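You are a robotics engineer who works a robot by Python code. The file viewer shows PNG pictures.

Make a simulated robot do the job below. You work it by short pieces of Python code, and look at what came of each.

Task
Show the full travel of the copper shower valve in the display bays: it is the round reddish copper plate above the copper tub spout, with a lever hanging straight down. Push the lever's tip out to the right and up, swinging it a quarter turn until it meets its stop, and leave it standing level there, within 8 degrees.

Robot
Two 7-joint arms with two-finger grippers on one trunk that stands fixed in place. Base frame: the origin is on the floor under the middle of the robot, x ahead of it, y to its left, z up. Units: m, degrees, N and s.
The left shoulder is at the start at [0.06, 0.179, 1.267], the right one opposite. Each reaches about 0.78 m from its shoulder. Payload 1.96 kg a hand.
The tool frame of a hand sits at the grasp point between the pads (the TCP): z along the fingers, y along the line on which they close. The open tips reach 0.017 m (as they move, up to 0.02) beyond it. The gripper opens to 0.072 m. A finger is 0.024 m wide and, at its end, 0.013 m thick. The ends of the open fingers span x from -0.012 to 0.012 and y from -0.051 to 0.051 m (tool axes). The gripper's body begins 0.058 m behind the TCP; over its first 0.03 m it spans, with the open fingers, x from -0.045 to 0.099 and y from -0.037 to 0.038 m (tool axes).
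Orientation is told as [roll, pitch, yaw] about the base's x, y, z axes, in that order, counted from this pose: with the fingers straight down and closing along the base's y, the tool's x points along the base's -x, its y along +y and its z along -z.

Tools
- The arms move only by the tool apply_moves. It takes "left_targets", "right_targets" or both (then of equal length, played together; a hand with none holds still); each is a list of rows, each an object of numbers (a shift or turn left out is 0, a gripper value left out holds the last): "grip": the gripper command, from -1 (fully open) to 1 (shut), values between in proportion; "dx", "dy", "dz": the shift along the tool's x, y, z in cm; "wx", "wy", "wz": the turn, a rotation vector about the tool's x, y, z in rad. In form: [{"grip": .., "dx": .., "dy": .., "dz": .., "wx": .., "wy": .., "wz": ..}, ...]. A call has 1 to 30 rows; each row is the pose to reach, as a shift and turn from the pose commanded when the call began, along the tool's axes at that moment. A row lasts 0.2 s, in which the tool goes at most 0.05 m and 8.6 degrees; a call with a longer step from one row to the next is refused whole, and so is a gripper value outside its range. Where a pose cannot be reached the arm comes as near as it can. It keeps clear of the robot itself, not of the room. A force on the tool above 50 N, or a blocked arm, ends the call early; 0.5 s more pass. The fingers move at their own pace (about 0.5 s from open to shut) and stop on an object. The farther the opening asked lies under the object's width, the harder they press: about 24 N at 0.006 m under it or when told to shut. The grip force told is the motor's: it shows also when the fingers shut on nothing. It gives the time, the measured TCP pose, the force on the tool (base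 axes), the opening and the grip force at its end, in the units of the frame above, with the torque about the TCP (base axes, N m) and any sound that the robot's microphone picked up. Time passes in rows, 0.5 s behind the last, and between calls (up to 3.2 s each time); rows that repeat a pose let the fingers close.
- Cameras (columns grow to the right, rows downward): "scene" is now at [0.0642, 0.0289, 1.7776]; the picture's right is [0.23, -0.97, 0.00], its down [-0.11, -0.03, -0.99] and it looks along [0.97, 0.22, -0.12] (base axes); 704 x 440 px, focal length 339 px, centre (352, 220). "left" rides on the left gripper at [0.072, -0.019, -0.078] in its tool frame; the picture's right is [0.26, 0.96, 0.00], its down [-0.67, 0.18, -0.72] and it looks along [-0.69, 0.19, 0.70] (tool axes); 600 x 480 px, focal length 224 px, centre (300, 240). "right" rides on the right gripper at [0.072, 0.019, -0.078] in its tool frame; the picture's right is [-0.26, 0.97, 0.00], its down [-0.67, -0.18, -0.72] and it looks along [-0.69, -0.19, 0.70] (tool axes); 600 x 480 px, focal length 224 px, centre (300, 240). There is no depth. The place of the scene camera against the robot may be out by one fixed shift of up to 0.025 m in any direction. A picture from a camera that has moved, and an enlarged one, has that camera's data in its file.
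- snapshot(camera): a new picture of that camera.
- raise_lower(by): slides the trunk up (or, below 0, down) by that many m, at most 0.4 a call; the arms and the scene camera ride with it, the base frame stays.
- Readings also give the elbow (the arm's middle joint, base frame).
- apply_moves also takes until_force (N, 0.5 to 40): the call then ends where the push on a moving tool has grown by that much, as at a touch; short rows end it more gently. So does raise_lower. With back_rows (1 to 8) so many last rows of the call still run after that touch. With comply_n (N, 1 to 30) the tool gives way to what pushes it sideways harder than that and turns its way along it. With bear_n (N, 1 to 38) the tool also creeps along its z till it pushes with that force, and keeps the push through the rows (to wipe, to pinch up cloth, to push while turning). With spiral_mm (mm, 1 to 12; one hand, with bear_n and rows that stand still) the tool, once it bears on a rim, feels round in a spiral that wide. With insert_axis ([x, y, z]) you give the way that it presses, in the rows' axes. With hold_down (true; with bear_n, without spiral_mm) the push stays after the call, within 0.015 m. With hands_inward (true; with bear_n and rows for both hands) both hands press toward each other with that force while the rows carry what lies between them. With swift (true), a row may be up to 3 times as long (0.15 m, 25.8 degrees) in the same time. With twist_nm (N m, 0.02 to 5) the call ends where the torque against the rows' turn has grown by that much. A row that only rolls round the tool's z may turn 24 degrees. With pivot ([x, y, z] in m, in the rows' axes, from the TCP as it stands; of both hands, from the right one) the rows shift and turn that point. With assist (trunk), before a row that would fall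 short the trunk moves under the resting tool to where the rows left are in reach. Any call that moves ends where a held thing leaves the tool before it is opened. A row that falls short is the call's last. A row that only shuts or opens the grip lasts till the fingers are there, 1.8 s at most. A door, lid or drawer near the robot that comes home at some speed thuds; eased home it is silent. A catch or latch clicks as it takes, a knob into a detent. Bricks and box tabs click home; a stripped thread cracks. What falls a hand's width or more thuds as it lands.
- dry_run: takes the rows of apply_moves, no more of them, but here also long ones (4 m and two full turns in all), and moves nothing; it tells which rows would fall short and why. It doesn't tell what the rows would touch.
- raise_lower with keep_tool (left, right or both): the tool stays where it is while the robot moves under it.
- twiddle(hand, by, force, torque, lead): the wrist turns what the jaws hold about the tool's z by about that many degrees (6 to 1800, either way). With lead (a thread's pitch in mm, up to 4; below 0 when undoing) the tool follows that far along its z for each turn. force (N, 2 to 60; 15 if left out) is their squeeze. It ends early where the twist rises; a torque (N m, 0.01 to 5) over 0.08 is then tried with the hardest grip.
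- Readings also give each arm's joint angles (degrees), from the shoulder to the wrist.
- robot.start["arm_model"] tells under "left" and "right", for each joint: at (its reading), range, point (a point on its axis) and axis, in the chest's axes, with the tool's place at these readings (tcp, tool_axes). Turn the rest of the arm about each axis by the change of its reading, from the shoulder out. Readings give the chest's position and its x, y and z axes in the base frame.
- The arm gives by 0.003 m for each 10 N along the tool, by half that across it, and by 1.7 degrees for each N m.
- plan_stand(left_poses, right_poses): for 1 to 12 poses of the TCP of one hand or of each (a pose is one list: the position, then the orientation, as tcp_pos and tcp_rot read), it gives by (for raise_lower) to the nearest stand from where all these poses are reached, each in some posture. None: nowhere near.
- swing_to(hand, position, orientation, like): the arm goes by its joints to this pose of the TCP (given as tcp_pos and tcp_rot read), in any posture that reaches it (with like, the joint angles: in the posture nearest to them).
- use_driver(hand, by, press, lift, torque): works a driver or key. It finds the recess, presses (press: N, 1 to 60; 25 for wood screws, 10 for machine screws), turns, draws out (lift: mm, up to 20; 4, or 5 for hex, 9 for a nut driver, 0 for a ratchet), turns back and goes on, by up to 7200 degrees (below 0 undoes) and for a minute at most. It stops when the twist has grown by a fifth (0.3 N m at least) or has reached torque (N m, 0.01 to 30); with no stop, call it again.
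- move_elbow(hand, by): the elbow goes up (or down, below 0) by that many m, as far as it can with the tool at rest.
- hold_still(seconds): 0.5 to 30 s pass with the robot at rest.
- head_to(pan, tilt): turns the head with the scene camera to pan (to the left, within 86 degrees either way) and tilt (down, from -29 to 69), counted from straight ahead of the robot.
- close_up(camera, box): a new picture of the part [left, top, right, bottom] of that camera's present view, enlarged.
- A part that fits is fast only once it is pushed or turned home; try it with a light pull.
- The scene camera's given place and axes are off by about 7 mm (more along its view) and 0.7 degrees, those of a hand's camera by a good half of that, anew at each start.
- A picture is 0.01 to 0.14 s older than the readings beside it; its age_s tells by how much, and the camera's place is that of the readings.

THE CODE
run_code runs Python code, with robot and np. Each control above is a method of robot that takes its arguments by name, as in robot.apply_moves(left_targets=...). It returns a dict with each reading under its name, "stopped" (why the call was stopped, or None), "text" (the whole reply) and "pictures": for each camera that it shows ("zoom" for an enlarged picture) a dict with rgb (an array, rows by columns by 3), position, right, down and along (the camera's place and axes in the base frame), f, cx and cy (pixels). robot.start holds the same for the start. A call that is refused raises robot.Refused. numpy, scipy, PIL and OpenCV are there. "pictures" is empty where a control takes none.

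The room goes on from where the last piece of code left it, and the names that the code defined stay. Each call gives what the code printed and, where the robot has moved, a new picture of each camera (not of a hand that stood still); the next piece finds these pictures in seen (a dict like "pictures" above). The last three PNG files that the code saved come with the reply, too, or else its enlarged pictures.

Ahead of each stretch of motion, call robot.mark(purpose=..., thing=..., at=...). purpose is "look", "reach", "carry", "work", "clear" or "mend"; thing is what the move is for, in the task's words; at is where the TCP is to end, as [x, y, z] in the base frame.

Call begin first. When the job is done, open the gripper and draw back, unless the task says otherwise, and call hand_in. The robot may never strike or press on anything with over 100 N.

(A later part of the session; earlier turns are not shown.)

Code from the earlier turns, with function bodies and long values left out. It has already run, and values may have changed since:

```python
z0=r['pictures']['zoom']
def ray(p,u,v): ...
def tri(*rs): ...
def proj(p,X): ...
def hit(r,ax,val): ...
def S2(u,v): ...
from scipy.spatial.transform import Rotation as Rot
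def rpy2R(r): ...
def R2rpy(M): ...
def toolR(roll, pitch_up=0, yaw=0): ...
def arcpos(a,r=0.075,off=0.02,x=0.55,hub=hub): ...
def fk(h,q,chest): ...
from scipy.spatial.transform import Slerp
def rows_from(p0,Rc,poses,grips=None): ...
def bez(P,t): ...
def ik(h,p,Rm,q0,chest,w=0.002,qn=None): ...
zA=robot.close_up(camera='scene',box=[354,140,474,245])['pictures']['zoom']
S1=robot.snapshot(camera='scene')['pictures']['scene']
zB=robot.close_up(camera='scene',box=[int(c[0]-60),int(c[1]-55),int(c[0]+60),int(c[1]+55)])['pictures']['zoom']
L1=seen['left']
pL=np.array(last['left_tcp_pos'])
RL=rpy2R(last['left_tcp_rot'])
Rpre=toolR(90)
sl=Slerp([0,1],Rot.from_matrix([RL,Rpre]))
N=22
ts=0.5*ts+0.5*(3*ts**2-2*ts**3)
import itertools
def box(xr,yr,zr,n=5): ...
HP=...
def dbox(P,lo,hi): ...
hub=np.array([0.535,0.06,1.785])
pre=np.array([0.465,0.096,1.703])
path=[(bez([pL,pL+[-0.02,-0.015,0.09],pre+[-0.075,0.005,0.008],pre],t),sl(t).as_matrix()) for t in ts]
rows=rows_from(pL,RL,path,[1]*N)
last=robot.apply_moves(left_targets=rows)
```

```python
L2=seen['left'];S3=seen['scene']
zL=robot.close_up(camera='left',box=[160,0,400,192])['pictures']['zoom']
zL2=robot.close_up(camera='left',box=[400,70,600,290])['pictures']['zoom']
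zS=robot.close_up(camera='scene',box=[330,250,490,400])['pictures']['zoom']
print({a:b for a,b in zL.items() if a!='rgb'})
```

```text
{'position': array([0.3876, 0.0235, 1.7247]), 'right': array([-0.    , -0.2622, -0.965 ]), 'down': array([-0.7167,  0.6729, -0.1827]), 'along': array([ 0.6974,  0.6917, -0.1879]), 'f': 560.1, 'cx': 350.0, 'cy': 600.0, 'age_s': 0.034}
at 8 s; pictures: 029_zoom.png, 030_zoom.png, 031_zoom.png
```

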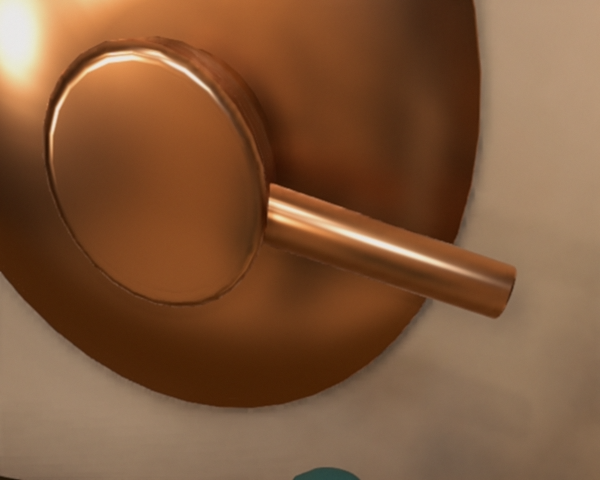

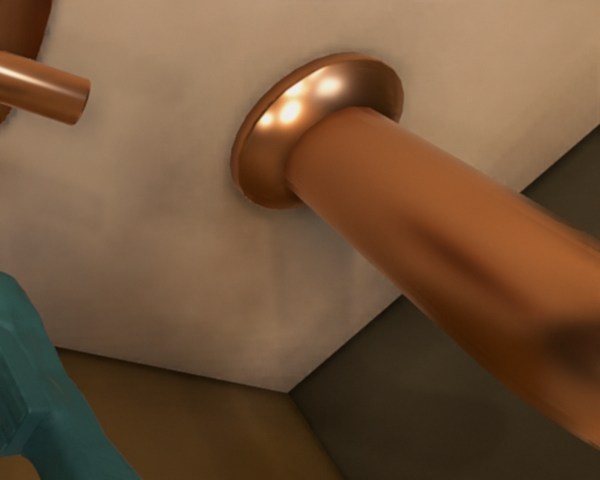

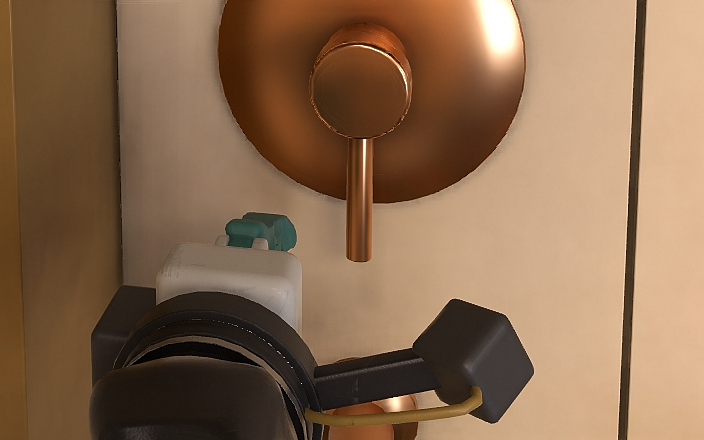

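```python
pts=[(49,110),(44,150),(55,205),(85,255),(130,292),(180,306),(225,295),(255,260),(268,215)]
pp=[(0,275),(100,365),(230,408),(330,385),(420,310),(465,215),(481,100),(474,0)]
def circ(P):
    A=np.c_[2*P,np.ones(len(P))];c=np.linalg.lstsq(A,(P**2).sum(1),rcond=None)[0];return c[:2],np.sqrt(c[2]+c[:2]@c[:2]).round(4)
for x in (0.515,0.52,0.525,0.53,0.535,0.54):
    print(x,circ(np.array([hit(ray(zL,*p),0,x)[1:] for p in pts])),'tip',hit(ray(zL,507,293),0,x+0.008),'root',hit(ray(zL,268,213),0,x+0.008))
for x in (0.58,0.59,0.6):
    print(x,circ(np.array([hit(ray(zL,*p),0,x)[1:] for p in pp])))
print('plate scene',circ(np.array([hit(ray(z0,*p),0,0.585)[1:] for p in [(197,198),(495,195),(350,46),(360,343),(240,92),(450,300)]])))
print('spout base',tri(ray(zL2,317,131),ray(L1,128,358)))
print('corner',tri(ray(zL2,289,392),ray(L1,277,281)))
print('tip in scene',proj(zS,np.array(last['left_tcp_pos'])+[0.018,0,0]))
```

```text
0.515 (array([0.0539, 1.7533]), np.float64(0.02)) tip [0.523  0.0545 1.6802] root [0.523  0.0536 1.7337]
0.52 (array([0.0551, 1.7544]), np.float64(0.0208)) tip [0.528  0.0556 1.6786] root [0.528  0.0547 1.7341]
0.525 (array([0.0562, 1.7556]), np.float64(0.0216)) tip [0.533  0.0568 1.6769] root [0.533  0.0558 1.7344]
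0.53 (array([0.0574, 1.7567]), np.float64(0.0224)) tip [0.538  0.0579 1.6753] root [0.538  0.0569 1.7347]
0.535 (array([0.0586, 1.7578]), np.float64(0.0232)) tip [0.543  0.059  1.6736] root [0.543  0.058  1.7351]
0.54 (array([0.0598, 1.7589]), np.float64(0.024)) tip [0.548  0.0602 1.672 ] root [0.548  0.0592 1.7354]
0.58 (array([0.0562, 1.7575]), np.float64(0.0745))
0.59 (array([0.0578, 1.7592]), np.float64(0.0784))
0.6 (array([0.0595, 1.7608]), np.float64(0.0823))
plate scene (array([0.0518, 1.7892]), np.float64(0.0801))
spout base (array([0.5958, 0.0556, 1.5594]), [0.0002, 0.0002])
corner (array([0.6092, 0.2016, 1.4331]), [0.0008, 0.0008])
tip in scene [245.9491 292.8673]
at 8 s; pictures: none, as the robot has not moved
```

```python
hub=np.array([0.546,0.059,1.7587]);RR=0.071;X=0.548
def cur(): return np.array(last['left_tcp_pos']),rpy2R(last['left_tcp_rot'])
p0,Rc=cur()
goal=arcpos(0,r=RR,off=0.026,x=X,hub=hub)
ts=np.linspace(0,1,7)[1:];ts=0.5*ts+0.5*(3*ts**2-2*ts**3)
path=[(bez([p0,goal+[-0.04,0.002,0],goal],t),toolR(90)) for t in ts]
arc=[(arcpos(a,r=RR,off=0.018,x=X,hub=hub),toolR(90+a)) for a in range(0,101,5)]
print(robot.dry_run(left_targets=rows_from(p0,Rc,path+arc))['text'])
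robot.mark(purpose='reach',thing='lever of the copper shower valve',at=goal.tolist())
last=robot.apply_moves(left_targets=rows_from(p0,Rc,path));print(goal,last['text'])
zS=robot.close_up(camera='scene',box=[330,230,490,380])['pictures']['zoom']
```

```text
every row is in reach
[0.548  0.085  1.6877] clock: 9.8
left_tcp_pos: [0.5474, 0.0824, 1.6865]
left_tcp_rot: [-89.9, 0.4, 89.8]
left_contact_force: [-0.1, 0.0, 0.9]
left_wrist_torque: [0.01, 0.03, 0.02]
left_opening: 0.0
left_finger_force: 23.3
left_joint angles: [75.5, 29.9, 115.9, 104.3, 63.1, -43.6, 0.7]
left_elbow: [0.1206, 0.291, 1.6581]
right_tcp_pos: [0.3842, -0.1784, 1.1854]
right_tcp_rot: [-0.1, 0.2, 0.1]
right_contact_force: [-0.1, -0.7, 0.7]
right_wrist_torque: [0.04, 0.01, 0.01]
right_opening: 0.0721
right_finger_force: 0.1
right_joint angles: [-1.1, 27.3, -1.2, 126.6, 1.3, 26.1, -1.1]
right_elbow: [0.2156, -0.176, 1.6414]
left joints allow a turn about the tool's z of: [190.0, -220.0]
trunk travel left (down, up): [-0.962, 0.028]
chest position: [0.0016, 0.0012, 1.4159]
chest axes: [[1.0, 0.0, -0.0017], [0.0, 1.0, -0.0001], [0.0017, 0.0001, 1.0]]
head pan, tilt: [13.1, 6.7]
at 10 s; pictures: scene, left, 034_zoom.png
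```

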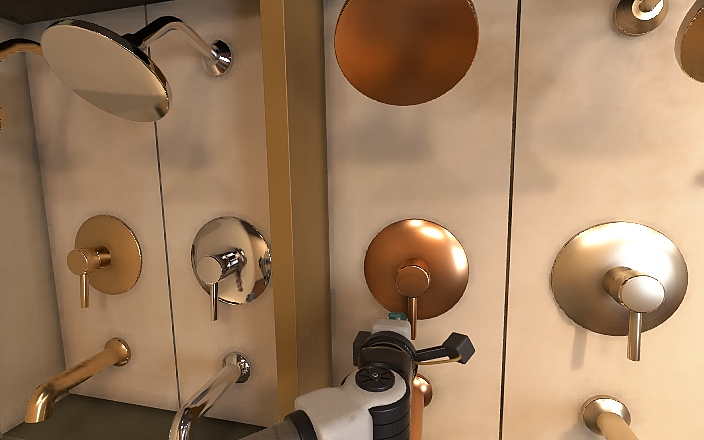

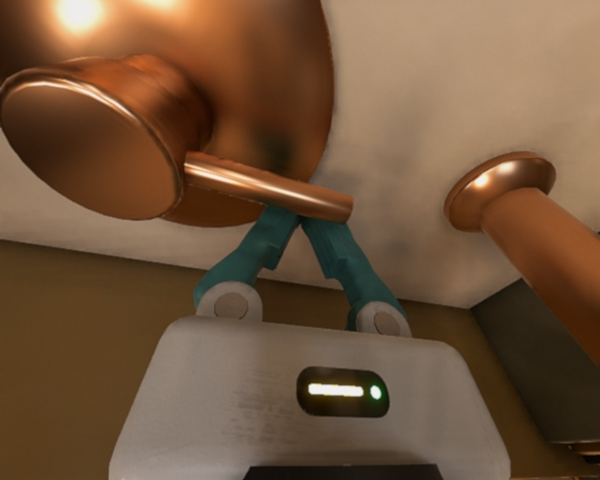

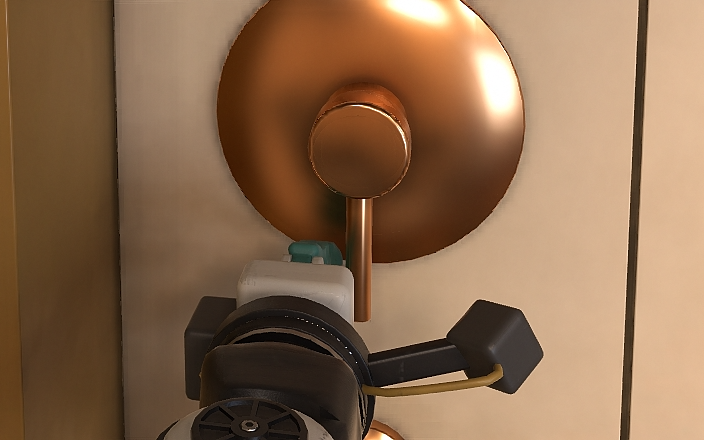

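```python
L3=seen['left']
print(tri(ray(zL,507,293),ray(L3,349,209)),tri(ray(zL,268,213),ray(L3,185,167)))
pts3=[(0,110),(15,152),(50,188),(100,212),(140,219),(172,207),(182,185)]
for x in (0.533,0.538,0.543): print(x,circ(np.array([hit(ray(L3,*p),0,x)[1:] for p in pts3])))
```

```text
(array([0.5406, 0.0585, 1.6743]), [0.0001, 0.0001]) (array([0.5412, 0.0575, 1.7351]), [0.0002, 0.0002])
0.533 (array([0.0576, 1.7564]), np.float64(0.0223))
0.538 (array([0.0613, 1.7602]), np.float64(0.024))
0.543 (array([0.0649, 1.7641]), np.float64(0.0258))
at 10 s; pictures: none, as the robot has not moved
```

```python
hub=np.array([0.541,0.058,1.757]);RR=0.070;X=0.545
p0,Rc=cur()
arc=[(arcpos(a,r=RR,off=0.018,x=X,hub=hub),toolR(90+a)) for a in np.arange(0,81,4)]
robot.mark(purpose='work',thing='lever of the copper shower valve',at=arc[-1][0].tolist())
last=robot.apply_moves(left_targets=rows_from(p0,Rc,arc),until_force=20);print(arc[-1][0],last['text'])
zS=robot.close_up(camera='scene',box=[350,210,510,360])['pictures']['zoom']
```

```text
[ 0.545  -0.0078  1.7271] clock: 14.6
left_tcp_pos: [0.5447, -0.008, 1.7285]
left_tcp_rot: [-90.4, 79.7, 89.7]
left_contact_force: [-0.1, 1.0, 0.2]
left_wrist_torque: [0.02, 0.02, -0.01]
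left_opening: 0.0
left_finger_force: 23.0
left_joint angles: [42.2, 31.7, 104.3, 88.2, 64.0, -59.6, 69.5]
left_elbow: [0.1818, 0.2449, 1.6501]
right_tcp_pos: [0.3853, -0.1786, 1.1862]
right_tcp_rot: [-0.1, 0.2, 0.1]
right_contact_force: [-0.9, 0.1, -0.5]
right_wrist_torque: [-0.02, 0.0, 0.02]
right_opening: 0.0721
right_finger_force: 0.2
right_joint angles: [-1.1, 27.3, -1.2, 126.7, 1.3, 26.0, -1.1]
right_elbow: [0.2156, -0.176, 1.6414]
left joints allow a turn about the tool's z of: [250.0, -150.0]
trunk travel left (down, up): [-0.962, 0.028]
chest position: [0.0016, 0.0007, 1.4162]
chest axes: [[1.0, 0.0, -0.0017], [0.0, 1.0, 0.0003], [0.0017, -0.0003, 1.0]]
head pan, tilt: [13.1, 6.7]
at 15 s; pictures: scene, left, 037_zoom.png
```

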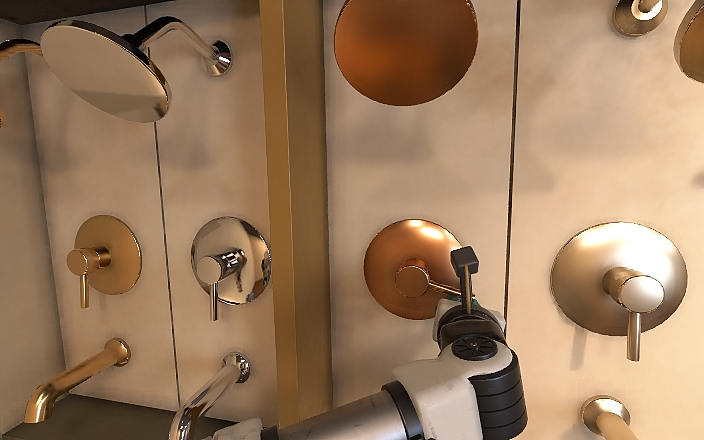

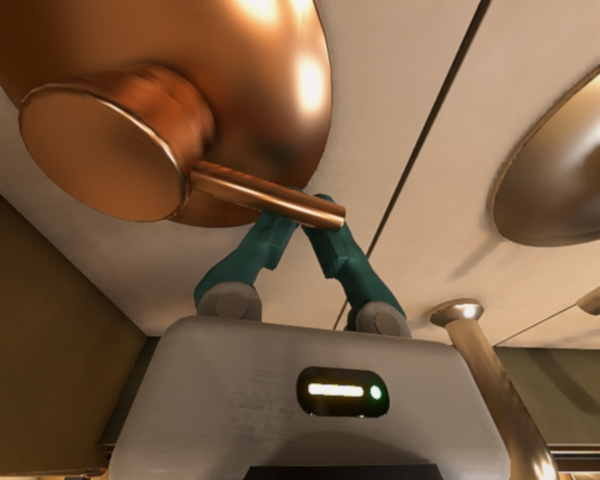

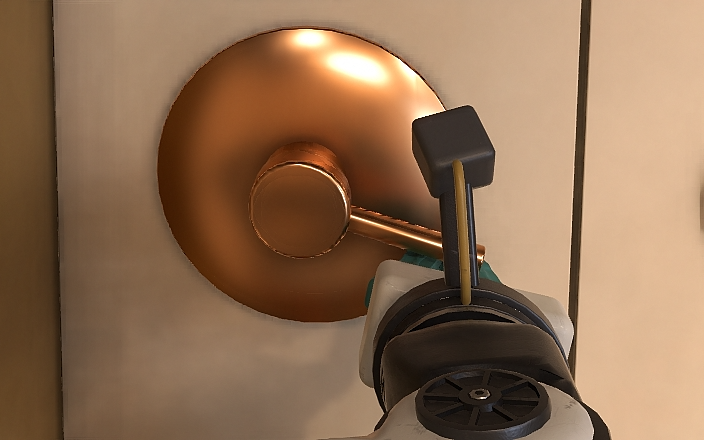

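```python
p0,Rc=cur()
arc=[(arcpos(a,r=RR,off=0.018,x=X,hub=hub),toolR(90+min(a,90))) for a in np.arange(82,100,1.5)]
robot.mark(purpose='work',thing='lever of the copper shower valve',at=arcpos(93,r=RR,off=0.018,x=X,hub=hub).tolist())
last=robot.apply_moves(left_targets=rows_from(p0,Rc,arc),until_force=7);print(arc[-1][0],last['stopped'],last['text'])
zS=robot.close_up(camera='scene',box=[350,210,510,360])['pictures']['zoom']
```

```text
[ 0.545  -0.0139  1.7495] stopped in row 12 (left hand): the force on the tool changed by as much as was asked; the commanded pose now lies on the row's line, as far along as the tool got clock: 17.8
left_tcp_pos: [0.5464, -0.0134, 1.745]
left_tcp_rot: [-179.2, 89.8, 0.5]
left_contact_force: [0.1, 1.3, -1.7]
left_wrist_torque: [-0.03, -0.03, 0.0]
left_opening: 0.0
left_finger_force: 21.8
left_joint angles: [38.0, 32.7, 103.7, 83.7, 64.3, -60.6, 75.6]
left_elbow: [0.191, 0.2359, 1.6504]
right_tcp_pos: [0.3854, -0.1781, 1.1862]
right_tcp_rot: [-0.1, 0.2, 0.1]
right_contact_force: [0.0, 0.2, -0.9]
right_wrist_torque: [-0.01, 0.02, 0.0]
right_opening: 0.0721
right_finger_force: 0.1
right_joint angles: [-1.1, 27.3, -1.2, 126.7, 1.3, 26.0, -1.1]
right_elbow: [0.2166, -0.1775, 1.6428]
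left joints allow a turn about the tool's z of: [250.0, -130.0]
trunk travel left (down, up): [-0.962, 0.028]
chest position: [0.0017, 0.0012, 1.4163]
chest axes: [[1.0, 0.0, -0.0019], [0.0, 1.0, -0.0001], [0.0019, 0.0001, 1.0]]
head pan, tilt: [13.1, 6.7]
stopped in row 12 (left hand): the force on the tool changed by as much as was asked; the commanded pose now lies on the row's line, as far along as the tool got
at 18 s; pictures: scene, left, 040_zoom.png
```

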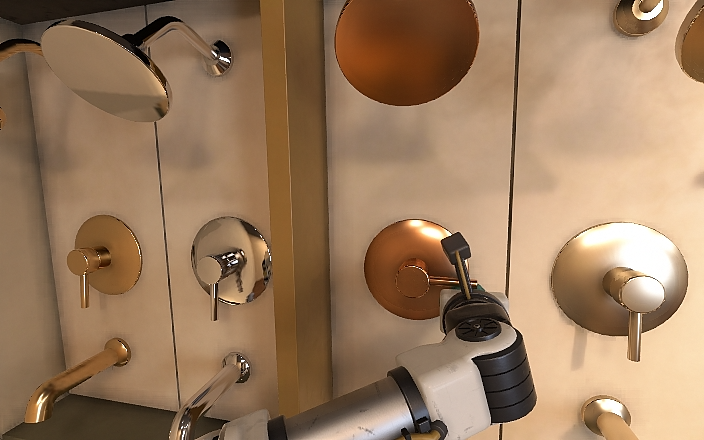

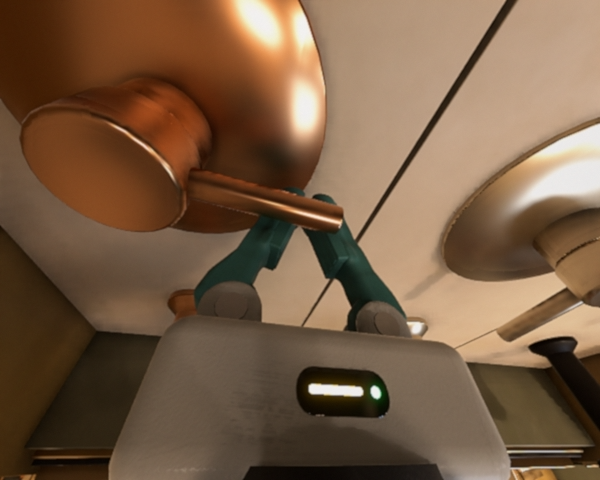

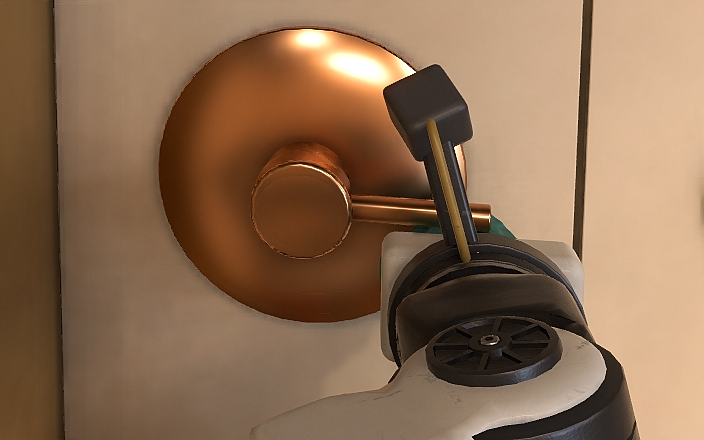

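```python
def ang(p,a,b,x):
    A=hit(ray(p,*a),0,x);B=hit(ray(p,*b),0,x);d=B-A;return np.degrees(np.arctan2(d[2],-d[1]))
a1=ang(zS,(353,207),(490,217),0.533);a2=ang(seen['left'],(189,185),(341,219),0.541);print(a1,a2)
if abs(a1)<4:
    p0,Rc=cur();goal=np.array([0.44,0.005,1.715])
    ts=np.linspace(0,1,9)[1:];ts=0.5*ts+0.5*(3*ts**2-2*ts**3)
    path=[(bez([p0,p0+[-0.002,0,-0.025],goal],t),Rc) for t in ts]
    rows=rows_from(p0,Rc,path,[None]*6+[-1]*2)
    t=robot.dry_run(left_targets=rows)['text'];print(t)
    if 'every row' in t:
        robot.mark(purpose='clear',thing='lever of the copper shower valve',at=goal.tolist())
        last=robot.apply_moves(left_targets=rows);print(last['text'])
        zS=robot.close_up(camera='scene',box=[350,210,510,360])['pictures']['zoom']
```

```text
-0.5635468708141577 -0.85509739626684
every row is in reach
clock: 19.9
left_tcp_pos: [0.4391, 0.0051, 1.7178]
left_tcp_rot: [155.6, 89.9, -24.8]
left_contact_force: [0.1, 0.2, -0.7]
left_wrist_torque: [0.01, -0.02, -0.06]
left_opening: 0.0715
left_finger_force: 0.0
left_joint angles: [60.0, 39.2, 132.8, 109.5, 64.0, -75.4, 81.5]
left_elbow: [0.1574, 0.2975, 1.6418]
right_tcp_pos: [0.3854, -0.1781, 1.1862]
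right_tcp_rot: [-0.1, 0.2, 0.1]
right_contact_force: [-0.2, -0.1, -0.4]
right_wrist_torque: [-0.01, 0.0, 0.01]
right_opening: 0.0721
right_finger_force: 0.0
right_joint angles: [-1.1, 27.4, -1.2, 126.5, 1.3, 26.1, -1.1]
right_elbow: [0.2166, -0.1775, 1.6428]
left joints allow a turn about the tool's z of: [260.0, -130.0]
trunk travel left (down, up): [-0.962, 0.028]
chest position: [0.0023, -0.0008, 1.4156]
chest axes: [[1.0, 0.0, -0.0013], [0.0, 1.0, -0.0001], [0.0013, 0.0001, 1.0]]
head pan, tilt: [13.1, 6.7]
at 20 s; pictures: scene, left, 044_zoom.png
```

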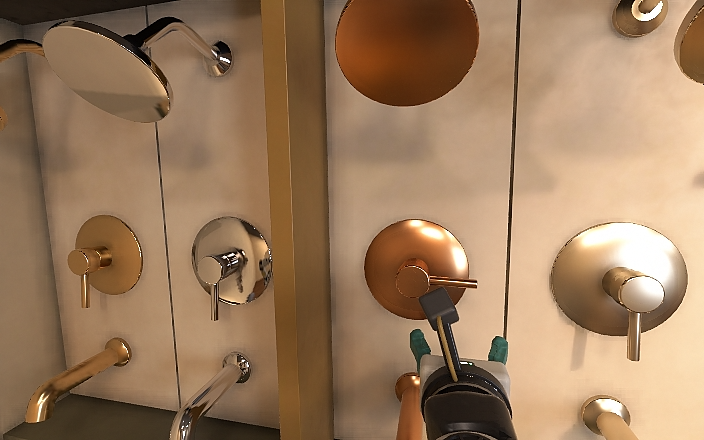

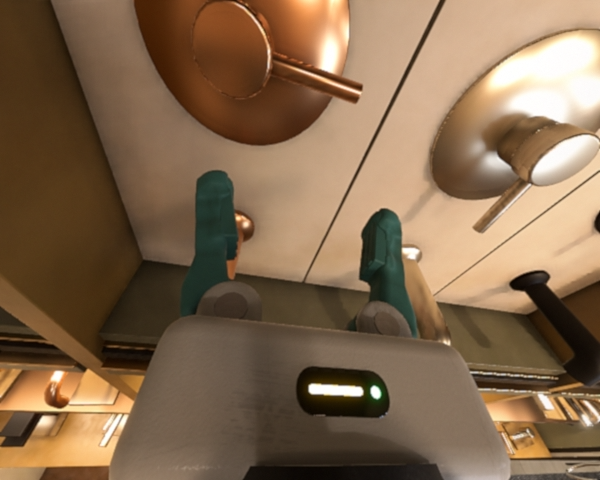

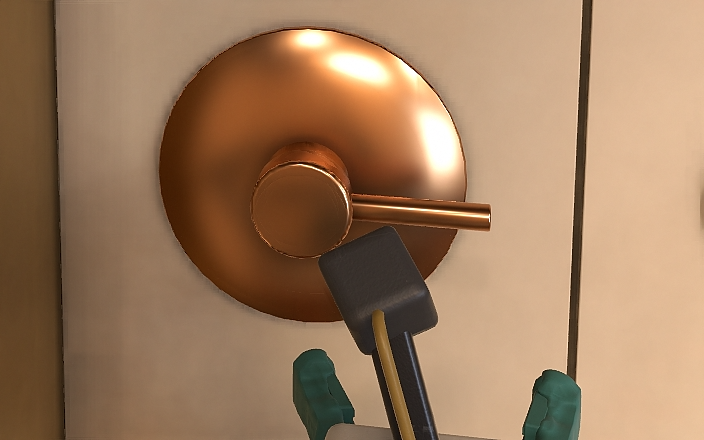

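Request:
hand_in()

```text
Handed in.
```

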